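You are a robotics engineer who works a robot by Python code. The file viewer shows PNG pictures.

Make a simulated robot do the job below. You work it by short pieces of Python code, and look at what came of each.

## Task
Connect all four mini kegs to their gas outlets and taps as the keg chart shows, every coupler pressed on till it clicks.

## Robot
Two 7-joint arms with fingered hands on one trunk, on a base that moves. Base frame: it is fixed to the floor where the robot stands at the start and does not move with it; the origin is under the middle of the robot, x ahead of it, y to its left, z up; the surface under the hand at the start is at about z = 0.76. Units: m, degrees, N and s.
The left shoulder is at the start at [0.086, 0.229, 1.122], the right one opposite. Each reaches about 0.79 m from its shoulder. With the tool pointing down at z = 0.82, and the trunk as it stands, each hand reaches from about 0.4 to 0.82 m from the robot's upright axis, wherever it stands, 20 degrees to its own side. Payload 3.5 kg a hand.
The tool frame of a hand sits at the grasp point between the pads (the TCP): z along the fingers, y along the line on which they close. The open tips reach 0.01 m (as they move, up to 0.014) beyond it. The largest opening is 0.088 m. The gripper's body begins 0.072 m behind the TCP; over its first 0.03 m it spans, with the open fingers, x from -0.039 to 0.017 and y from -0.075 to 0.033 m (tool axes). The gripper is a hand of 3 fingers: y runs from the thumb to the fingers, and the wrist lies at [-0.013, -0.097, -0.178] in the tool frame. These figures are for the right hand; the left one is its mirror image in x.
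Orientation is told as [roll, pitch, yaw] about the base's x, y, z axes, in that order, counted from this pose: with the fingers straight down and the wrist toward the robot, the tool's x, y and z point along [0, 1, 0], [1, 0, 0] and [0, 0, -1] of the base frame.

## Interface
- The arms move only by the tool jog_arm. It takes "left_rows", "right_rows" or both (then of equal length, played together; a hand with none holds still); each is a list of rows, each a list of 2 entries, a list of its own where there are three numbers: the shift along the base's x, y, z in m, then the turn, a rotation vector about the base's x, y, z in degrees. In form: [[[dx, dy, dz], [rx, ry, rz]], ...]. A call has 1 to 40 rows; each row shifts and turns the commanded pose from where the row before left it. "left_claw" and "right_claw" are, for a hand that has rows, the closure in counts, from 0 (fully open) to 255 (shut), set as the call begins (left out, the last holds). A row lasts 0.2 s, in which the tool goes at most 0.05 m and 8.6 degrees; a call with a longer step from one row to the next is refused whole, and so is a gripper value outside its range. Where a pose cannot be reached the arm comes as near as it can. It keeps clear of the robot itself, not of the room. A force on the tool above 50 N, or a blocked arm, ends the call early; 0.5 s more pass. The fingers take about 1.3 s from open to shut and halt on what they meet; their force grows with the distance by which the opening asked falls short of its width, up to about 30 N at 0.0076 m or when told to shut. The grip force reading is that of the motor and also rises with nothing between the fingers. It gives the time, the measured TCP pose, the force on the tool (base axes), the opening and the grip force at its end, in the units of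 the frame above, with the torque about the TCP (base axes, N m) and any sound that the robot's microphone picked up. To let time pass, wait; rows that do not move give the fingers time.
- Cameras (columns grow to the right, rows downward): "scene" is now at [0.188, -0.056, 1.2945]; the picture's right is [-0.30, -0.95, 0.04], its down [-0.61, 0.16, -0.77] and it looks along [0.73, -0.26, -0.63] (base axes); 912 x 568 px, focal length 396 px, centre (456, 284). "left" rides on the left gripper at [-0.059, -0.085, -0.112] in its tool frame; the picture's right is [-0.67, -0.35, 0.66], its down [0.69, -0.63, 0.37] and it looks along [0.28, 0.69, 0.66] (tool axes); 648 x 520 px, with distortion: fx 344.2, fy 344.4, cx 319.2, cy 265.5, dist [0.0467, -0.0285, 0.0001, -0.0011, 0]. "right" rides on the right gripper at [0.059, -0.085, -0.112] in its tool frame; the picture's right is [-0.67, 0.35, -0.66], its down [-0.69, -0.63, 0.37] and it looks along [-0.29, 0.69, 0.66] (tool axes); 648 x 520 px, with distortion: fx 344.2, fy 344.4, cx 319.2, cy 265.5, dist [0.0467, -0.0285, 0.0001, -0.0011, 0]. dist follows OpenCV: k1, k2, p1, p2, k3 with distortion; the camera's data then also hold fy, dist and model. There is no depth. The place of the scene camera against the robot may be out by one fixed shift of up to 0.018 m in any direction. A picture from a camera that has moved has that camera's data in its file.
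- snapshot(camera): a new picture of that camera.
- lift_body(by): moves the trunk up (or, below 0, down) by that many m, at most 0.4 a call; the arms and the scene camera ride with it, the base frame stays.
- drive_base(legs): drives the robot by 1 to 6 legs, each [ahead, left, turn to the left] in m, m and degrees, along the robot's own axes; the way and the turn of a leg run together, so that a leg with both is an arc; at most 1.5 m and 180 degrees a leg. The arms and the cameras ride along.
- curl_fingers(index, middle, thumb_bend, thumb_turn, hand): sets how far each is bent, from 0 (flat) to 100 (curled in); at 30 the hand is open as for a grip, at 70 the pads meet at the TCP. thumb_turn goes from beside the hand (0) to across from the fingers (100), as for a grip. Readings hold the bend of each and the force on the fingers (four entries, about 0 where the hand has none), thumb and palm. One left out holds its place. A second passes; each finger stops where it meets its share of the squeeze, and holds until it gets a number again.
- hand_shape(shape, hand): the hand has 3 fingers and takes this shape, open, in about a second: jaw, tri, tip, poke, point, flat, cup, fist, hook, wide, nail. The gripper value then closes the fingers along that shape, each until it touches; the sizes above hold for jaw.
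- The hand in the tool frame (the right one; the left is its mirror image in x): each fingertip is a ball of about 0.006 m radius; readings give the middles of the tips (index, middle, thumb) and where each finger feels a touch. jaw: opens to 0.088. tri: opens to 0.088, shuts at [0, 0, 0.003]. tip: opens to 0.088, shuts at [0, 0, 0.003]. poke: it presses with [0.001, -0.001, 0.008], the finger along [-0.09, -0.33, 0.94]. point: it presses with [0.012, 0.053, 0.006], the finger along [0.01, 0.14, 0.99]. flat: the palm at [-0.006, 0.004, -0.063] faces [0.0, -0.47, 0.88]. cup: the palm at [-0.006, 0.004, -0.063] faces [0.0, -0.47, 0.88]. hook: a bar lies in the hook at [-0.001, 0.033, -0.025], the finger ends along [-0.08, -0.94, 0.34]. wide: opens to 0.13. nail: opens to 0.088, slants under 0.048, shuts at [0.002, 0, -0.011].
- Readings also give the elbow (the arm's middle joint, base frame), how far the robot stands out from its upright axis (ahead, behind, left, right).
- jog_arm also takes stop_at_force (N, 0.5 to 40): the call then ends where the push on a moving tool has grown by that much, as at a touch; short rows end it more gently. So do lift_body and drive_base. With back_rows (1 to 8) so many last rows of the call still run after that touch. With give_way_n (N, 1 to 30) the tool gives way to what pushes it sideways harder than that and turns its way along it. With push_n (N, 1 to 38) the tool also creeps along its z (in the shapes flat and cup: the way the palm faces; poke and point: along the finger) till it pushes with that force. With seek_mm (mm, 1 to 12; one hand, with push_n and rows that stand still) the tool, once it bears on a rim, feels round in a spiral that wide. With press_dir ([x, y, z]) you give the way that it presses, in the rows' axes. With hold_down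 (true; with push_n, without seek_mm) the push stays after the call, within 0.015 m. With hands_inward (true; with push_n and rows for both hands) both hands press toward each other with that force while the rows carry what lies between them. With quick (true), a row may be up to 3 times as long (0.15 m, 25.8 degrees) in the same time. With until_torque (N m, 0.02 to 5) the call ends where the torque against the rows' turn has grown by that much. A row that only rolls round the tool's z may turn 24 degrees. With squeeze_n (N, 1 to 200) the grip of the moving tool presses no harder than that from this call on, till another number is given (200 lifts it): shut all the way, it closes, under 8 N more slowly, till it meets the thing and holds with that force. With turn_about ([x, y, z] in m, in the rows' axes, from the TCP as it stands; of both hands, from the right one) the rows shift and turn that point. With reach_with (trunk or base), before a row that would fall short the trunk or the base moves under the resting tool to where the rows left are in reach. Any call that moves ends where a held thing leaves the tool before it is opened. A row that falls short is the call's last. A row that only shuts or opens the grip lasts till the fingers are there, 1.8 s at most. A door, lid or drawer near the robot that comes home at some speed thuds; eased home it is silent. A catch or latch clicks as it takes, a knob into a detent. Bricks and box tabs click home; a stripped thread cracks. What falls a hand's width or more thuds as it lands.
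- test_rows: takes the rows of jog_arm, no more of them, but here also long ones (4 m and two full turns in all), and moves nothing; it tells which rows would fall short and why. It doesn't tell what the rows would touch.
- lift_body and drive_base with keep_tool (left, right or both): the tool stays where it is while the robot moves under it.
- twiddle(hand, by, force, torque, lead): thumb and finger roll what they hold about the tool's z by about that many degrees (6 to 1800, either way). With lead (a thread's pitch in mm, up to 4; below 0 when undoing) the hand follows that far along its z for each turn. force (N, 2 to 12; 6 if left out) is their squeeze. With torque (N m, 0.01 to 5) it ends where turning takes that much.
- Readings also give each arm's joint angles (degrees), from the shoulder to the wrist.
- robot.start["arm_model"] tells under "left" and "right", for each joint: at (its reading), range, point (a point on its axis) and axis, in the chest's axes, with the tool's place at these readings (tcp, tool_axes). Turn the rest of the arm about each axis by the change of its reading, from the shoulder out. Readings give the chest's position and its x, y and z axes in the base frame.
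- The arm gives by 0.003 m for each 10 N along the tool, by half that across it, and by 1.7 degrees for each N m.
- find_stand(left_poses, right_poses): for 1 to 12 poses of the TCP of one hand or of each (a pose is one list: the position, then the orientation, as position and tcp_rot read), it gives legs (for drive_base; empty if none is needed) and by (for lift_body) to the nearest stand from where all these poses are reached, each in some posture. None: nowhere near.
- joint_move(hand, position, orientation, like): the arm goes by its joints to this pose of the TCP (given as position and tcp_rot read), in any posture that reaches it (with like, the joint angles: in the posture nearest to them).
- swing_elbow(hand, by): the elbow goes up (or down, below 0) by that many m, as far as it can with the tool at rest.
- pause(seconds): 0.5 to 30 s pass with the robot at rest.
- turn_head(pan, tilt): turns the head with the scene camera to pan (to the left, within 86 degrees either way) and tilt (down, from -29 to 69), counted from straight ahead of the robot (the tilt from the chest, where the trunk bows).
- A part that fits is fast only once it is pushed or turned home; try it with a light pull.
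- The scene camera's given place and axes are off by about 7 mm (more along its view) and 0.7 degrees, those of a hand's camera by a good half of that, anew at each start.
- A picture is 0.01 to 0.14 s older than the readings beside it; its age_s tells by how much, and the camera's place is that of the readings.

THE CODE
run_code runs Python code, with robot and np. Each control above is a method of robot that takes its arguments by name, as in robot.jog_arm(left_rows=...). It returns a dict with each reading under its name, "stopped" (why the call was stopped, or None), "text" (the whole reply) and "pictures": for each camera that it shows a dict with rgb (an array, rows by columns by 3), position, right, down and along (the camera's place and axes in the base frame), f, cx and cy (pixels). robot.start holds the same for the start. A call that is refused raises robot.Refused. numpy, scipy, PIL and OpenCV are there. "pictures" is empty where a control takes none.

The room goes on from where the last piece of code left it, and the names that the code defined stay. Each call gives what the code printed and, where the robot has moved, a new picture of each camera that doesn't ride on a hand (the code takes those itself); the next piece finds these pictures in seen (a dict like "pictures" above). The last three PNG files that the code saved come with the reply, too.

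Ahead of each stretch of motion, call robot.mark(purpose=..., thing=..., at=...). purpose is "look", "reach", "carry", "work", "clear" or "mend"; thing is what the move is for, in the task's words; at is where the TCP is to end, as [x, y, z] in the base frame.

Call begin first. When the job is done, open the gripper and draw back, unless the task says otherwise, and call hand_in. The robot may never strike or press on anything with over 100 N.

Request:
begin()

```text
The code runs in /workdir/runs/start0.
t: 0.0
left_position: [0.4016, -0.0301, 1.2846]
left_tcp_rot: [0.0, -0.2, 0.2]
left_ft_force: [-0.7, 0.0, 0.2]
left_moment: [0.0, 0.0, 0.0]
left_opening: 0.088
left_finger_force: 0.0
left_shape: jaw
left_bend: [30.0, 30.0, 30.0, 97.0]
left_finger forces: [0.0, 0.1, 0.0, 0.0, 0.1, 0.1]
left_fingertips: [[-0.0047, 0.0484, 0.0021], [0.0087, 0.0495, 0.0037], [-0.0002, -0.05, 0.0006]]
left_joint angles: [156.1, 46.6, -85.5, 86.7, 147.3, -113.6, 111.4]
left_elbow: [0.2508, 0.27, 1.3713]
right_position: [0.3471, -0.435, 1.2825]
right_tcp_rot: [-0.2, -0.4, 0.3]
right_ft_force: [0.2, 0.2, 0.1]
right_moment: [-0.01, -0.03, 0.02]
right_opening: 0.0875
right_finger_force: 0.1
right_shape: jaw
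right_bend: [30.0, 30.0, 30.0, 97.0]
right_finger forces: [0.0, 0.0, 0.1, 0.0, 0.0, 0.0]
right_fingertips: [[0.0051, 0.0491, 0.0023], [-0.009, 0.0503, 0.0034], [0.0003, -0.05, 0.0009]]
right_joint angles: [7.6, 115.0, 60.3, 88.9, 157.4, -135.5, 72.1]
right_elbow: [0.1116, -0.5026, 1.2354]
trunk travel left (down, up): [-0.175, 0.28]
robot x, y, heading: [0.0026, -0.0008, -0.0]
stands out: [0.465, 0.244, 0.309, 0.588]
chest position: [0.0185, -0.0172, 1.0967]
chest axes: [[0.9812, 0.0031, -0.1927], [0.0, 0.9999, 0.0161], [0.1928, -0.0158, 0.9811]]
head pan, tilt: [-18.0, 28.5]
at 0 s; pictures: scene
```

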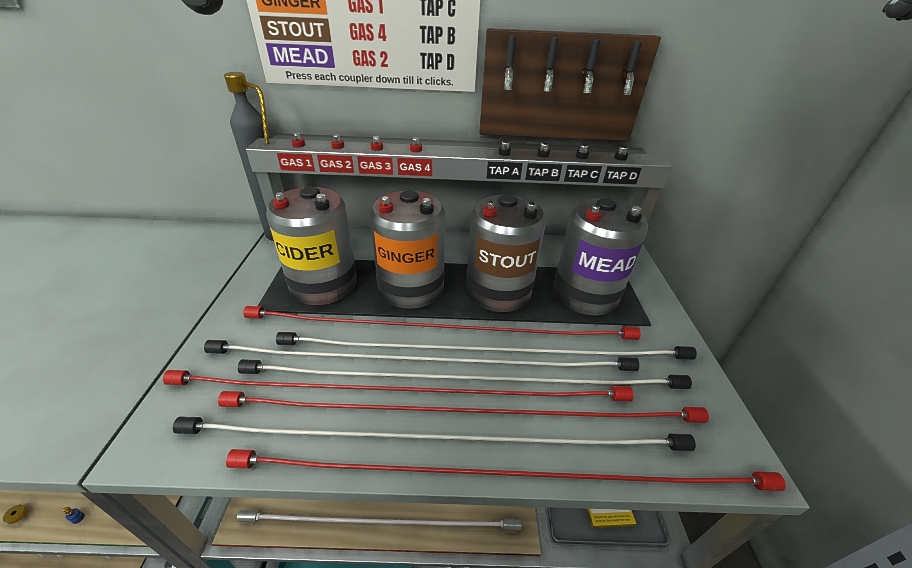

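```python
from PIL import Image
import json
print(robot.start.keys())
print(robot.start['arm_model'])
for k,v in robot.start['pictures'].items():
    print(k,{a:b for a,b in v.items() if a!='rgb'})
s=robot.snapshot(camera='scene')
im=Image.fromarray(s['pictures']['scene']['rgb']); im.resize((1824,1136),Image.LANCZOS).save('s0.png')
for c in ['left','right']:
    s=robot.snapshot(camera=c)
    print({a:b for a,b in s['pictures'][c].items() if a!='rgb'})
    Image.fromarray(s['pictures'][c]['rgb']).save(c+'0.png')
```

```text
dict_keys(['stopped', 'text', 't', 'left_position', 'left_tcp_rot', 'left_ft_force', 'left_moment', 'left_opening', 'left_finger_force', 'left_shape', 'left_bend', 'left_finger forces', 'left_fingertips', 'left_joint angles', 'left_elbow', 'right_position', 'right_tcp_rot', 'right_ft_force', 'right_moment', 'right_opening', 'right_finger_force', 'right_shape', 'right_bend', 'right_finger forces', 'right_fingertips', 'right_joint angles', 'right_elbow', 'trunk travel left (down, up)', 'robot x, y, heading', 'stands out', 'chest position', 'chest axes', 'head pan, tilt', 'pictures', 'arm_model'])
{'left': {'at': [156.15, 46.6, -85.49, 86.69, 147.28, -113.63, 111.36], 'range': [[-66.0, 170.0], [-23.0, 147.0], [-147.0, 147.0], [2.0, 144.0], [-164.0, 164.0], [-164.0, 164.0], [-172.0, 172.0]], 'point': [[0.0541, 0.1904, -0.0021], [0.0628, 0.2471, 0.0333], [0.0957, 0.2694, 0.1145], [0.1761, 0.2934, 0.31], [0.1998, 0.215, 0.3599], [0.2282, 0.0298, 0.4117], [0.2689, 0.0286, 0.3747]], 'axis': [[-0.0066, -0.9599, -0.2804], [-0.9101, -0.1104, 0.3994], [-0.3642, -0.2467, -0.898], [0.9228, 0.0343, -0.3837], [-0.1463, 0.9526, -0.2667], [-0.9123, 0.31, -0.2677], [-0.7384, 0.0224, 0.674]], 'slides': [False, False, False, False, False, False, False], 'tcp': [0.3561, 0.0121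, 0.2552], 'tool_axes': [[0.0028, 0.9996, -0.0302], [0.983, 0.0028, 0.1839], [0.1839, -0.0302, -0.9825]]}, 'right': {'at': [7.65, 115.0, 60.27, 88.92, 157.36, -135.49, 72.15], 'range': [[-66.0, 170.0], [-23.0, 147.0], [-147.0, 147.0], [2.0, 144.0], [-164.0, 164.0], [-164.0, 164.0], [-172.0, 172.0]], 'point': [[0.0531, -0.1555, 0.0033], [0.0555, -0.2229, 0.0045], [0.0541, -0.3042, 0.0439], [0.062, -0.4824, 0.1598], [0.0969, -0.4739, 0.2488], [0.1724, -0.4002, 0.412], [0.2132, -0.4017, 0.3752]], 'axis': [[0.0007, -0.9506, 0.3105], [-0.9927, -0.0381, -0.1142], [-0.0157, -0.8999, 0.4358], [-0.9213, 0.1824, 0.3435], [0.3883, 0.3791, 0.8399], [0.9228, -0.2585, 0.2856], [0.742, -0.0263, -0.6699]], 'slides': [False, False, False, False, False, False, False], 'tcp': [0.3012, -0.3935, 0.2554], 'tool_axes': [[0.0033, 0.9994, -0.0355], [0.982, 0.0035, 0.1891], [0.1891, -0.0355, -0.9813]]}}
scene {'position': array([ 0.188 , -0.056 ,  1.2945]), 'right': array([-0.3038, -0.9517,  0.0444]), 'down': array([-0.6147,  0.1602, -0.7723]), 'along': array([ 0.7279, -0.2619, -0.6337]), 'f': 396.2, 'cx': 456.0, 'cy': 284.0, 'age_s': 0.09}
right {'position': array([ 0.261 , -0.3755,  1.3936]), 'right': array([ 0.345 , -0.6658,  0.6617]), 'down': array([-0.6246, -0.689 , -0.3676]), 'along': array([ 0.7006, -0.2865, -0.6536]), 'f': 344.2, 'cx': 319.2, 'cy': 265.5, 'fy': 344.4, 'dist': array([ 0.0467, -0.0285,  0.0001, -0.0011,  0.    ]), 'model': 'radial', 'age_s': 0.107}
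left {'position': array([ 0.3167, -0.0875,  1.3975]), 'right': array([-0.3448, -0.6692, -0.6582]), 'down': array([-0.6311,  0.6843, -0.3653]), 'along': array([ 0.6949,  0.2894, -0.6583]), 'f': 344.2, 'cx': 319.2, 'cy': 265.5, 'fy': 344.4, 'dist': array([ 0.0467, -0.0285,  0.0001, -0.0011,  0.    ]), 'model': 'radial', 'age_s': 0.085}
{'position': array([ 0.3167, -0.0875,  1.3975]), 'right': array([-0.3448, -0.6692, -0.6582]), 'down': array([-0.6311,  0.6843, -0.3653]), 'along': array([ 0.6949,  0.2894, -0.6583]), 'f': 344.2, 'cx': 319.2, 'cy': 265.5, 'fy': 344.4, 'dist': array([ 0.0467, -0.0285,  0.0001, -0.0011,  0.    ]), 'model': 'radial', 'age_s': 0.085}
{'position': array([ 0.261 , -0.3755,  1.3936]), 'right': array([ 0.345 , -0.6658,  0.6617]), 'down': array([-0.6246, -0.689 , -0.3676]), 'along': array([ 0.7006, -0.2865, -0.6536]), 'f': 344.2, 'cx': 319.2, 'cy': 265.5, 'fy': 344.4, 'dist': array([ 0.0467, -0.0285,  0.0001, -0.0011,  0.    ]), 'model': 'radial', 'age_s': 0.107}
at 0 s; pictures: s0.png, left0.png, right0.png
```

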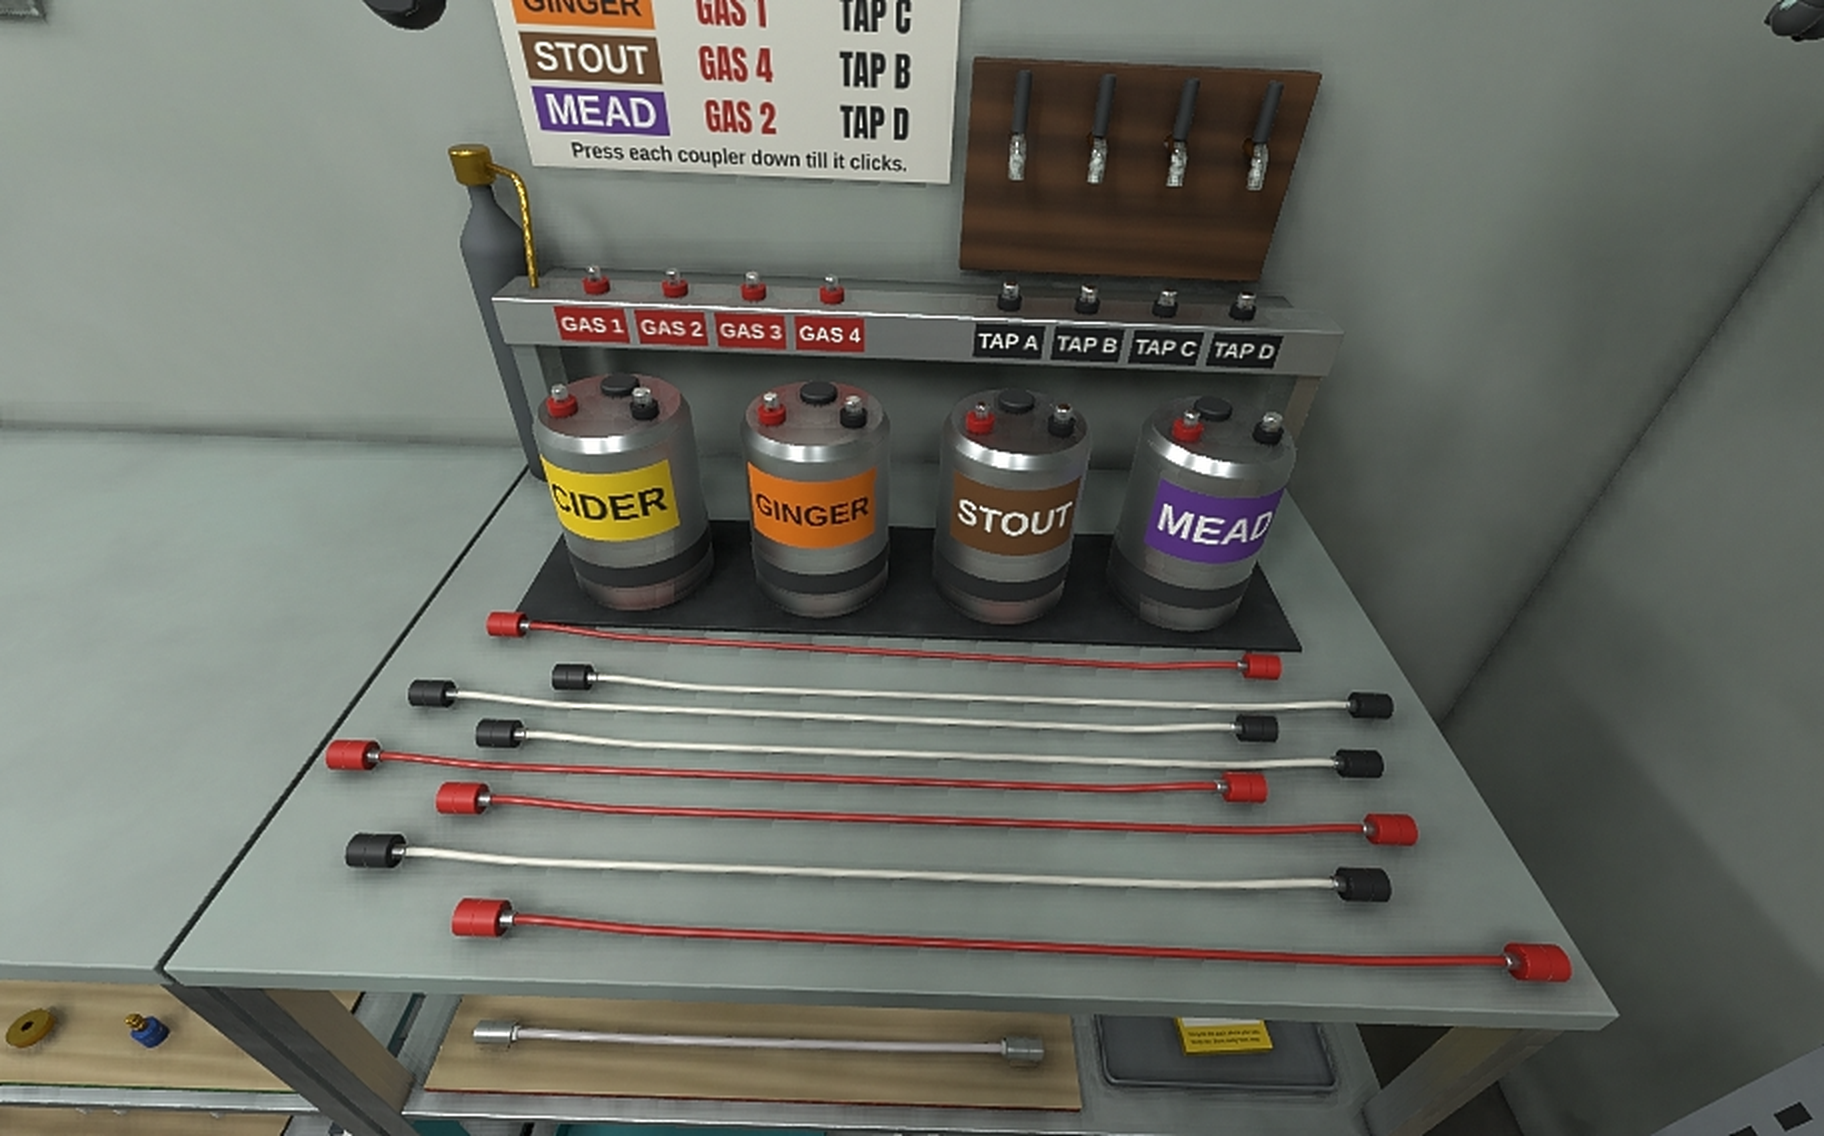

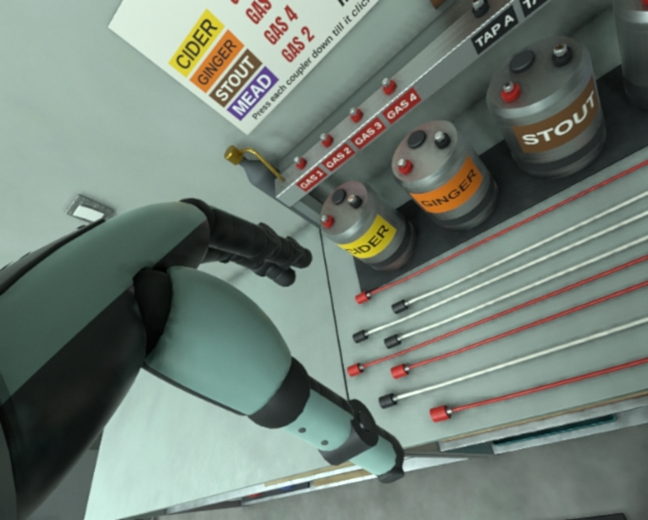

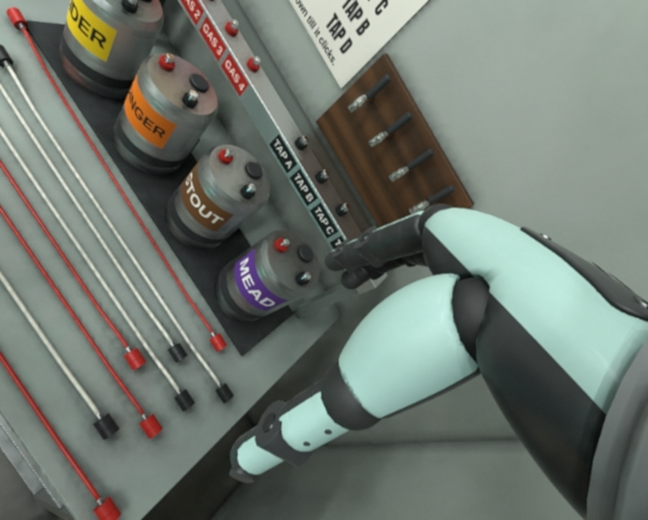

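```python
import cv2
from scipy.spatial.transform import Rotation as Rot
P0={'scene':robot.start['pictures']['scene']}
for c in ['left','right']:
    P0[c]=robot.snapshot(camera=c)['pictures'][c]
def ray(p,u,v):
    if 'dist' in p:
        K=np.array([[p['f'],0,p['cx']],[0,p.get('fy',p['f']),p['cy']],[0,0,1]])
        x,y=cv2.undistortPoints(np.array([[[u,v]]],float),K,np.array(p['dist'],float))[0,0]
    else:
        x=(u-p['cx'])/p['f'];y=(v-p['cy'])/p['f']
    d=np.array(p['along'])+x*np.array(p['right'])+y*np.array(p['down'])
    return np.array(p['position'],float),d/np.linalg.norm(d)
def onz(p,u,v,z):
    o,d=ray(p,u,v); return o+d*(z-o[2])/d[2]
def proj(p,X):
    X=np.atleast_2d(X)-p['position']
    c=np.stack([X@p['right'],X@p['down'],X@p['along']],1)
    x=c[:,0]/c[:,2];y=c[:,1]/c[:,2]
    if 'dist' in p:
        k1,k2,p1,p2,k3=p['dist'];r2=x*x+y*y;s=1+k1*r2+k2*r2*r2
        x,y=x*s+2*p1*x*y+p2*(r2+2*x*x),y*s+p1*(r2+2*y*y)+2*p2*x*y
    return np.stack([x*p['f']+p['cx'],y*p.get('fy',p['f'])+p['cy']],1)
def tri(obs):
    A=np.zeros((3,3));b=np.zeros(3)
    for p,u,v in obs:
        o,d=ray(p,u,v);M=np.eye(3)-np.outer(d,d);A+=M;b+=M@o
    X=np.linalg.solve(A,b)
    return X,[np.round(proj(p,X)[0]-[u,v],1) for p,u,v in obs]
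def crop(p,box,s,name,grid=0):
    rgb=p['rgb'] if isinstance(p,dict) else p
    im=Image.fromarray(rgb).crop(box); im=im.resize((int(im.width*s),int(im.height*s)),Image.BICUBIC)
    if grid:
        from PIL import ImageDraw
        d=ImageDraw.Draw(im)
        for u in range((box[0]//grid+1)*grid,box[2],grid):
            x=(u-box[0]+.5)*s; d.line([(x,0),(x,8)],fill='yellow'); d.text((x+2,8),str(u),fill='yellow')
        for v in range((box[1]//grid+1)*grid,box[3],grid):
            y=(v-box[1]+.5)*s; d.line([(0,y),(8,y)],fill='yellow'); d.text((10,y-4),str(v),fill='yellow')
    im.save(name); return im
robot.mark(purpose='look',thing='keg chart',at=[0.40,-0.03,1.28])
r=robot.turn_head(pan=-18,tilt=8)
print(r['text'])
P1=robot.snapshot(camera='scene')['pictures']['scene']
crop(P1,(200,0,712,400),3,'chart.png')
```

```text
t: 1.2
left_position: [0.3997, -0.029, 1.2845]
left_tcp_rot: [0.1, -0.3, 0.2]
left_ft_force: [0.0, 0.0, 0.0]
left_moment: [-0.01, -0.01, -0.03]
left_opening: 0.088
left_finger_force: 0.0
left_shape: jaw
left_bend: [30.0, 30.0, 30.0, 97.0]
left_finger forces: [0.1, 0.0, 0.0, 0.0, 0.1, 0.1]
left_fingertips: [[-0.0047, 0.0484, 0.0021], [0.0087, 0.0495, 0.0037], [-0.0002, -0.05, 0.0006]]
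left_joint angles: [156.2, 46.8, -85.5, 87.0, 147.3, -113.7, 111.5]
left_elbow: [0.248, 0.2721, 1.3724]
right_position: [0.3475, -0.4348, 1.2826]
right_tcp_rot: [-0.3, -0.7, 0.2]
right_ft_force: [-0.5, -0.7, -0.2]
right_moment: [-0.02, 0.0, -0.01]
right_opening: 0.0876
right_finger_force: 0.0
right_shape: jaw
right_bend: [30.0, 30.0, 30.0, 97.0]
right_finger forces: [0.0, 0.0, 0.0, 0.0, 0.0, 0.0]
right_fingertips: [[0.0051, 0.0491, 0.0023], [-0.009, 0.0503, 0.0034], [0.0003, -0.05, 0.0009]]
right_joint angles: [8.2, 115.0, 59.7, 89.0, 157.1, -135.1, 71.9]
right_elbow: [0.1116, -0.5026, 1.2354]
trunk travel left (down, up): [-0.175, 0.28]
robot x, y, heading: [0.0026, -0.0008, -0.0]
stands out: [0.464, 0.244, 0.309, 0.588]
chest position: [0.0185, -0.0172, 1.0967]
chest axes: [[0.9812, 0.0031, -0.1927], [0.0, 0.9999, 0.016], [0.1928, -0.0157, 0.9811]]
head pan, tilt: [-18.0, 8.1]
at 1 s; pictures: scene, chart.png
```

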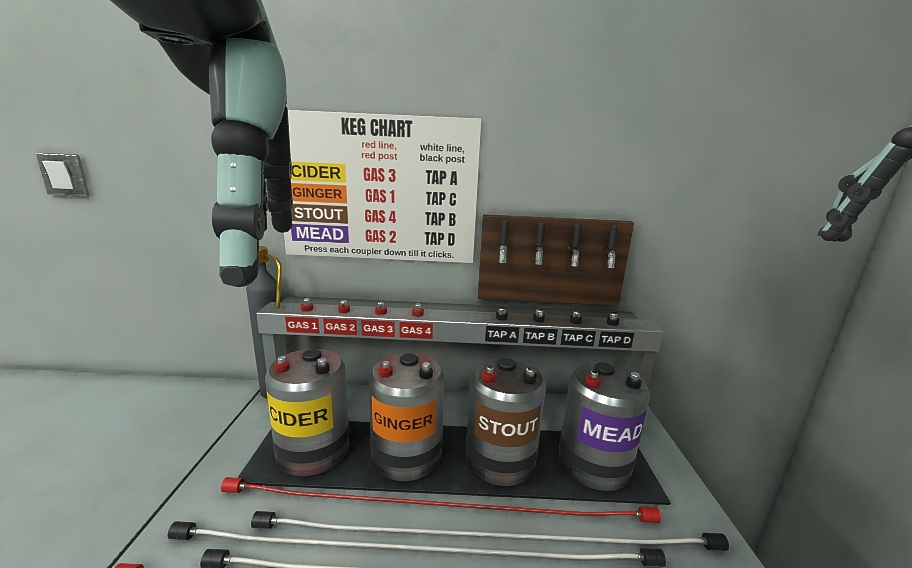

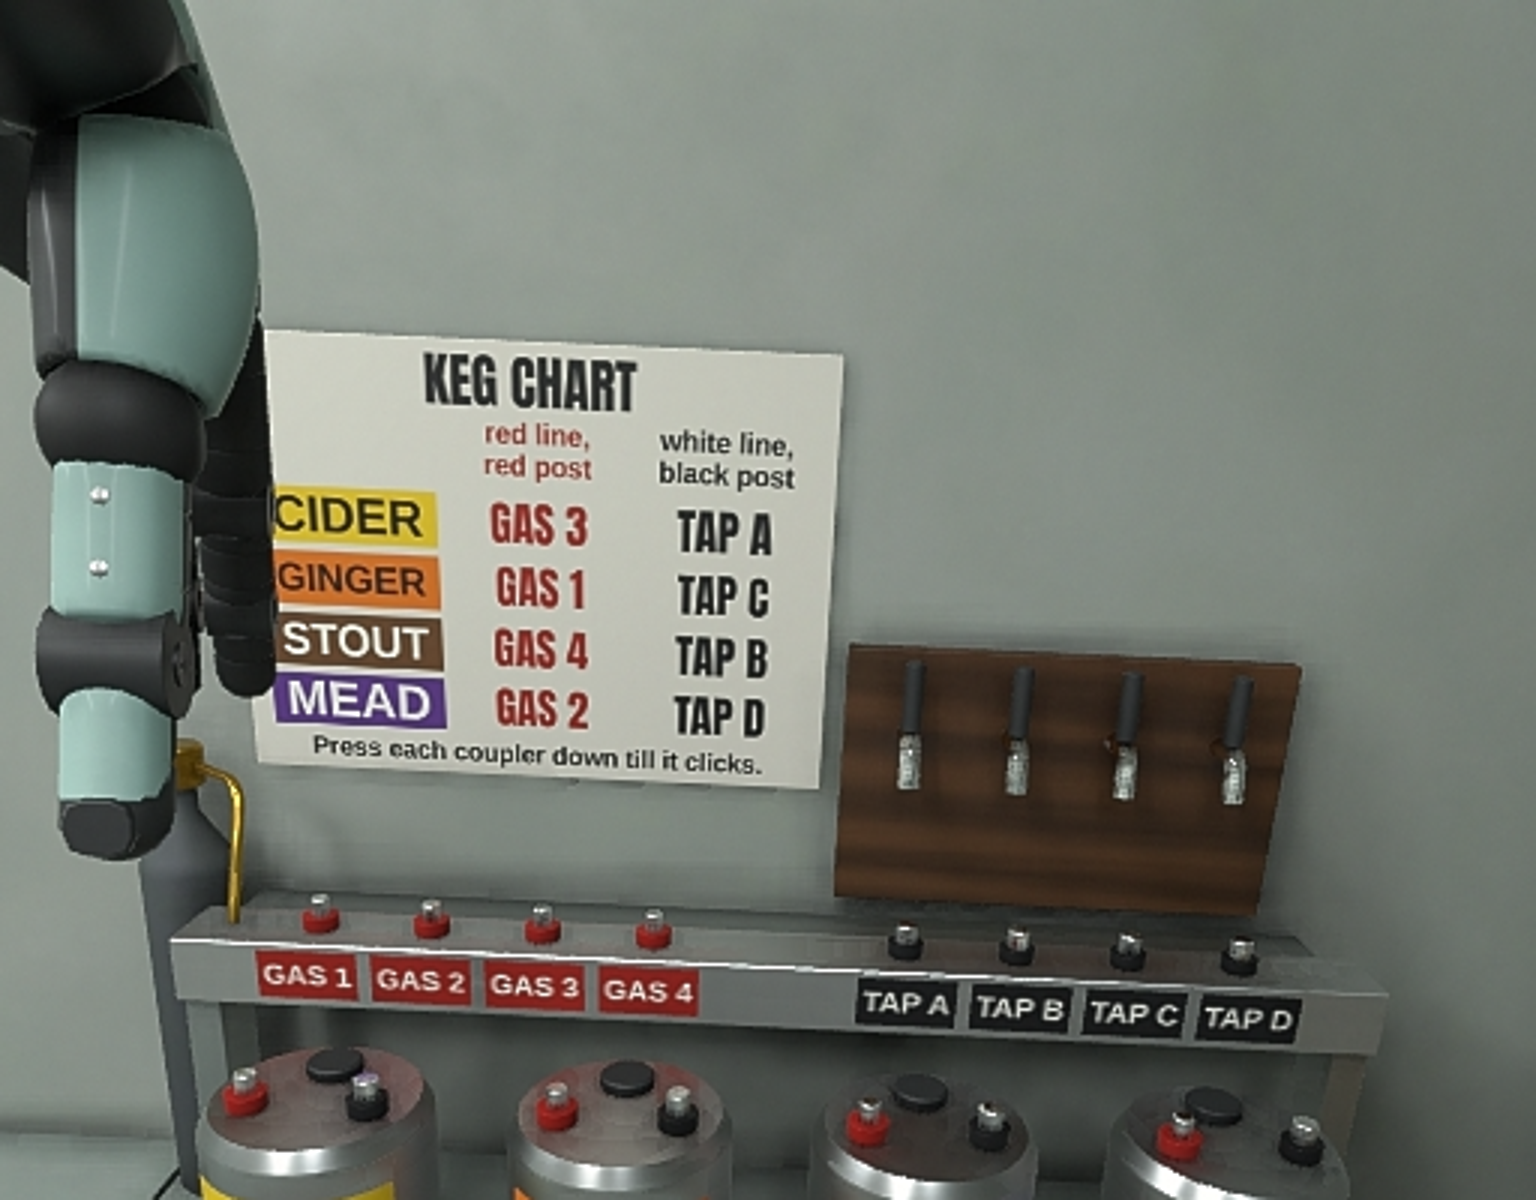

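```python
crop(P0['scene'],(250,120,670,240),4,'a.png',20)
crop(P0['left'],(260,0,648,260),4,'b.png',20)
crop(P0['right'],(100,0,400,320),4,'c.png',20)
```

```text
at 1 s; pictures: a.png, b.png, c.png
```

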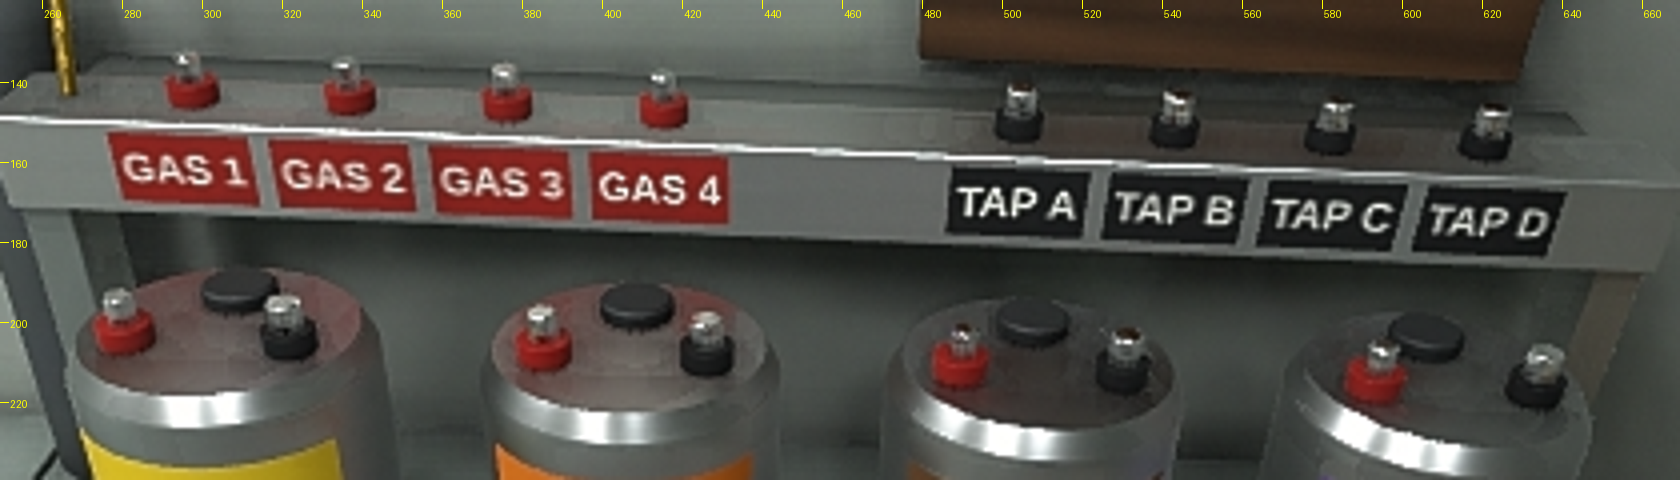

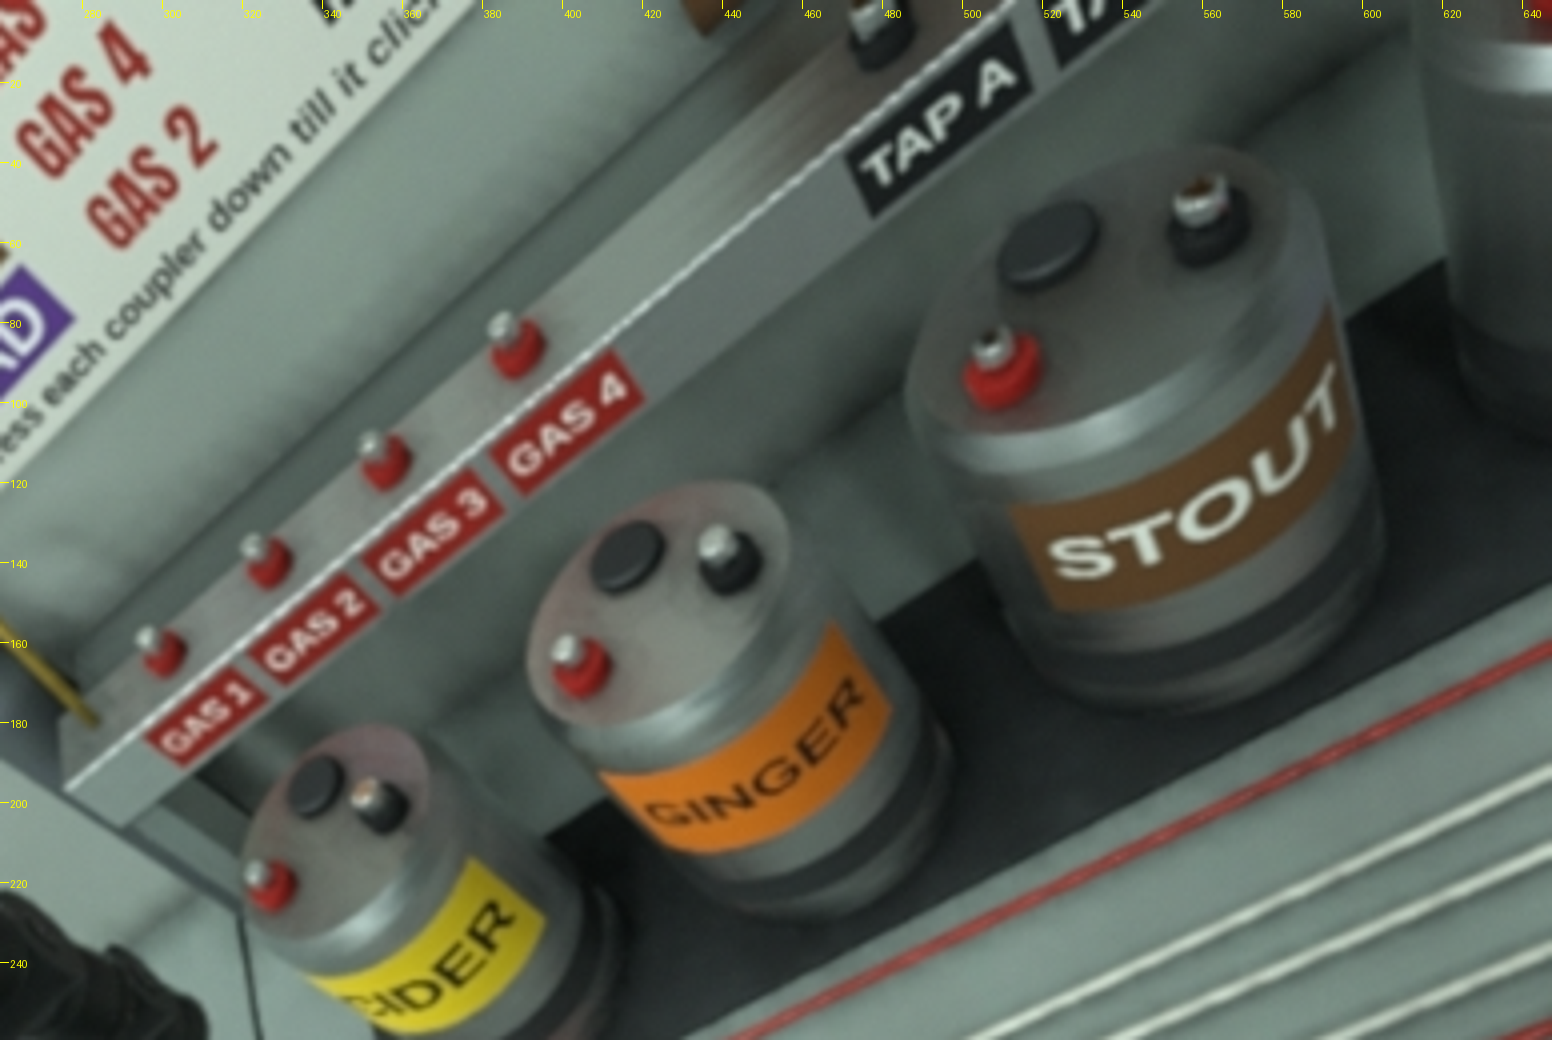

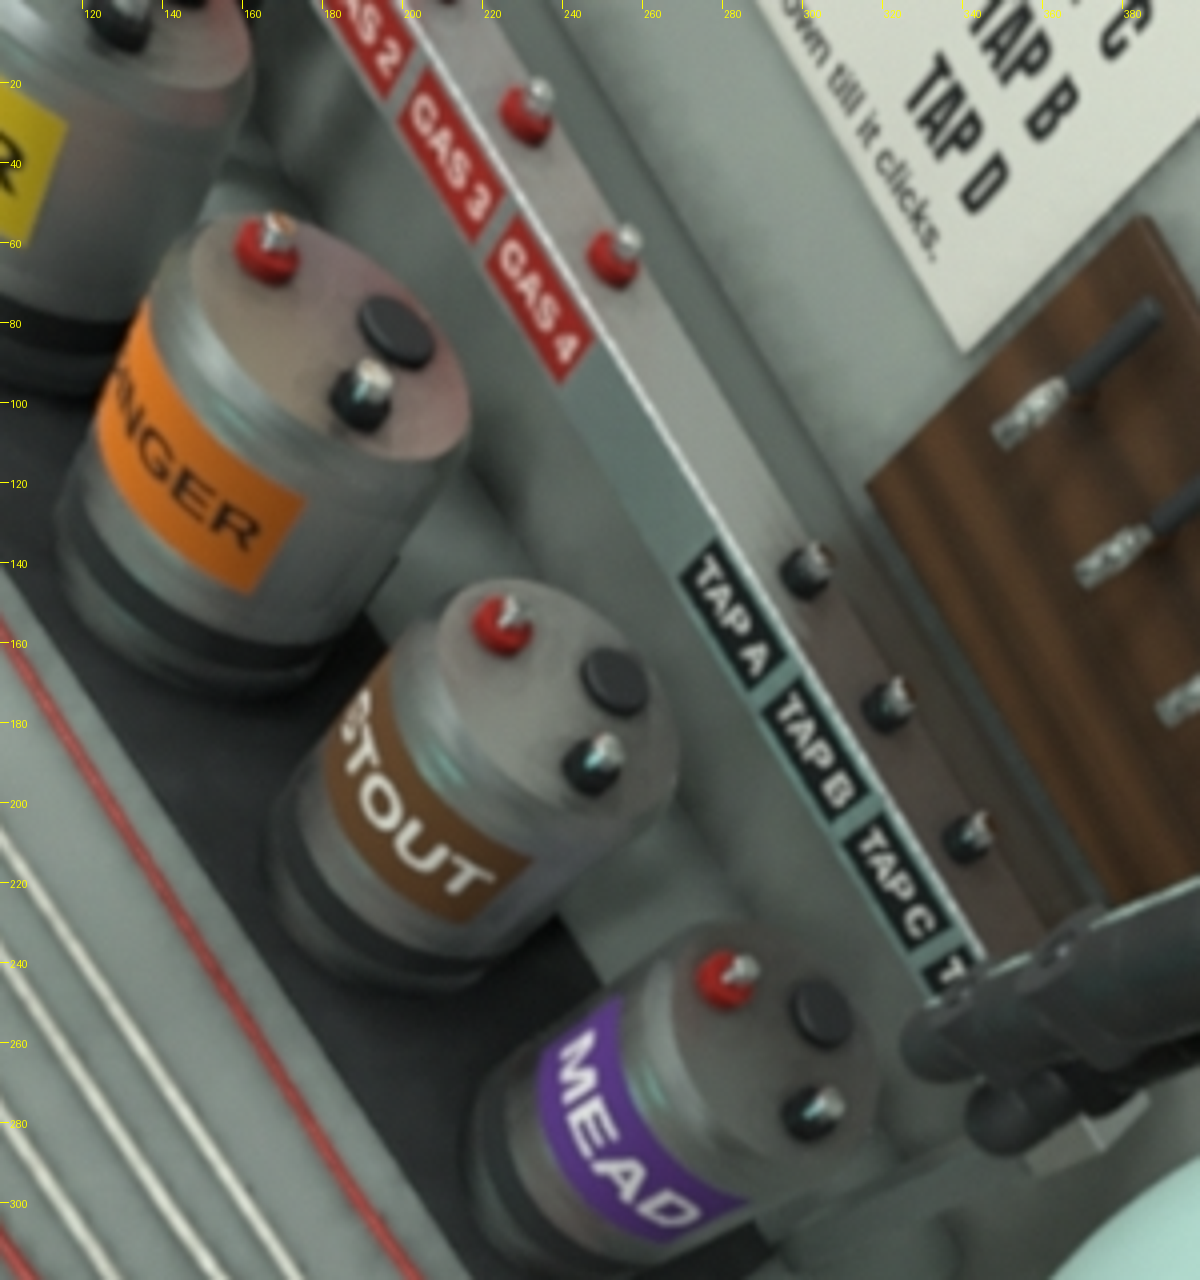

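```python
crop(P0['scene'],(150,290,330,480),7,'a.png',20)
crop(P0['scene'],(590,310,800,500),7,'b.png',20)
a=crop(P0['left'],(330,280,480,440),5,'t.png',20)
b=crop(P0['right'],(70,320,250,520),5,'t.png',20)
im=Image.new('RGB',(a.width+b.width,b.height)); im.paste(a,(0,0)); im.paste(b,(a.width,0)); im.save('c.png')
```

```text
at 1 s; pictures: b.png, t.png, c.png
```

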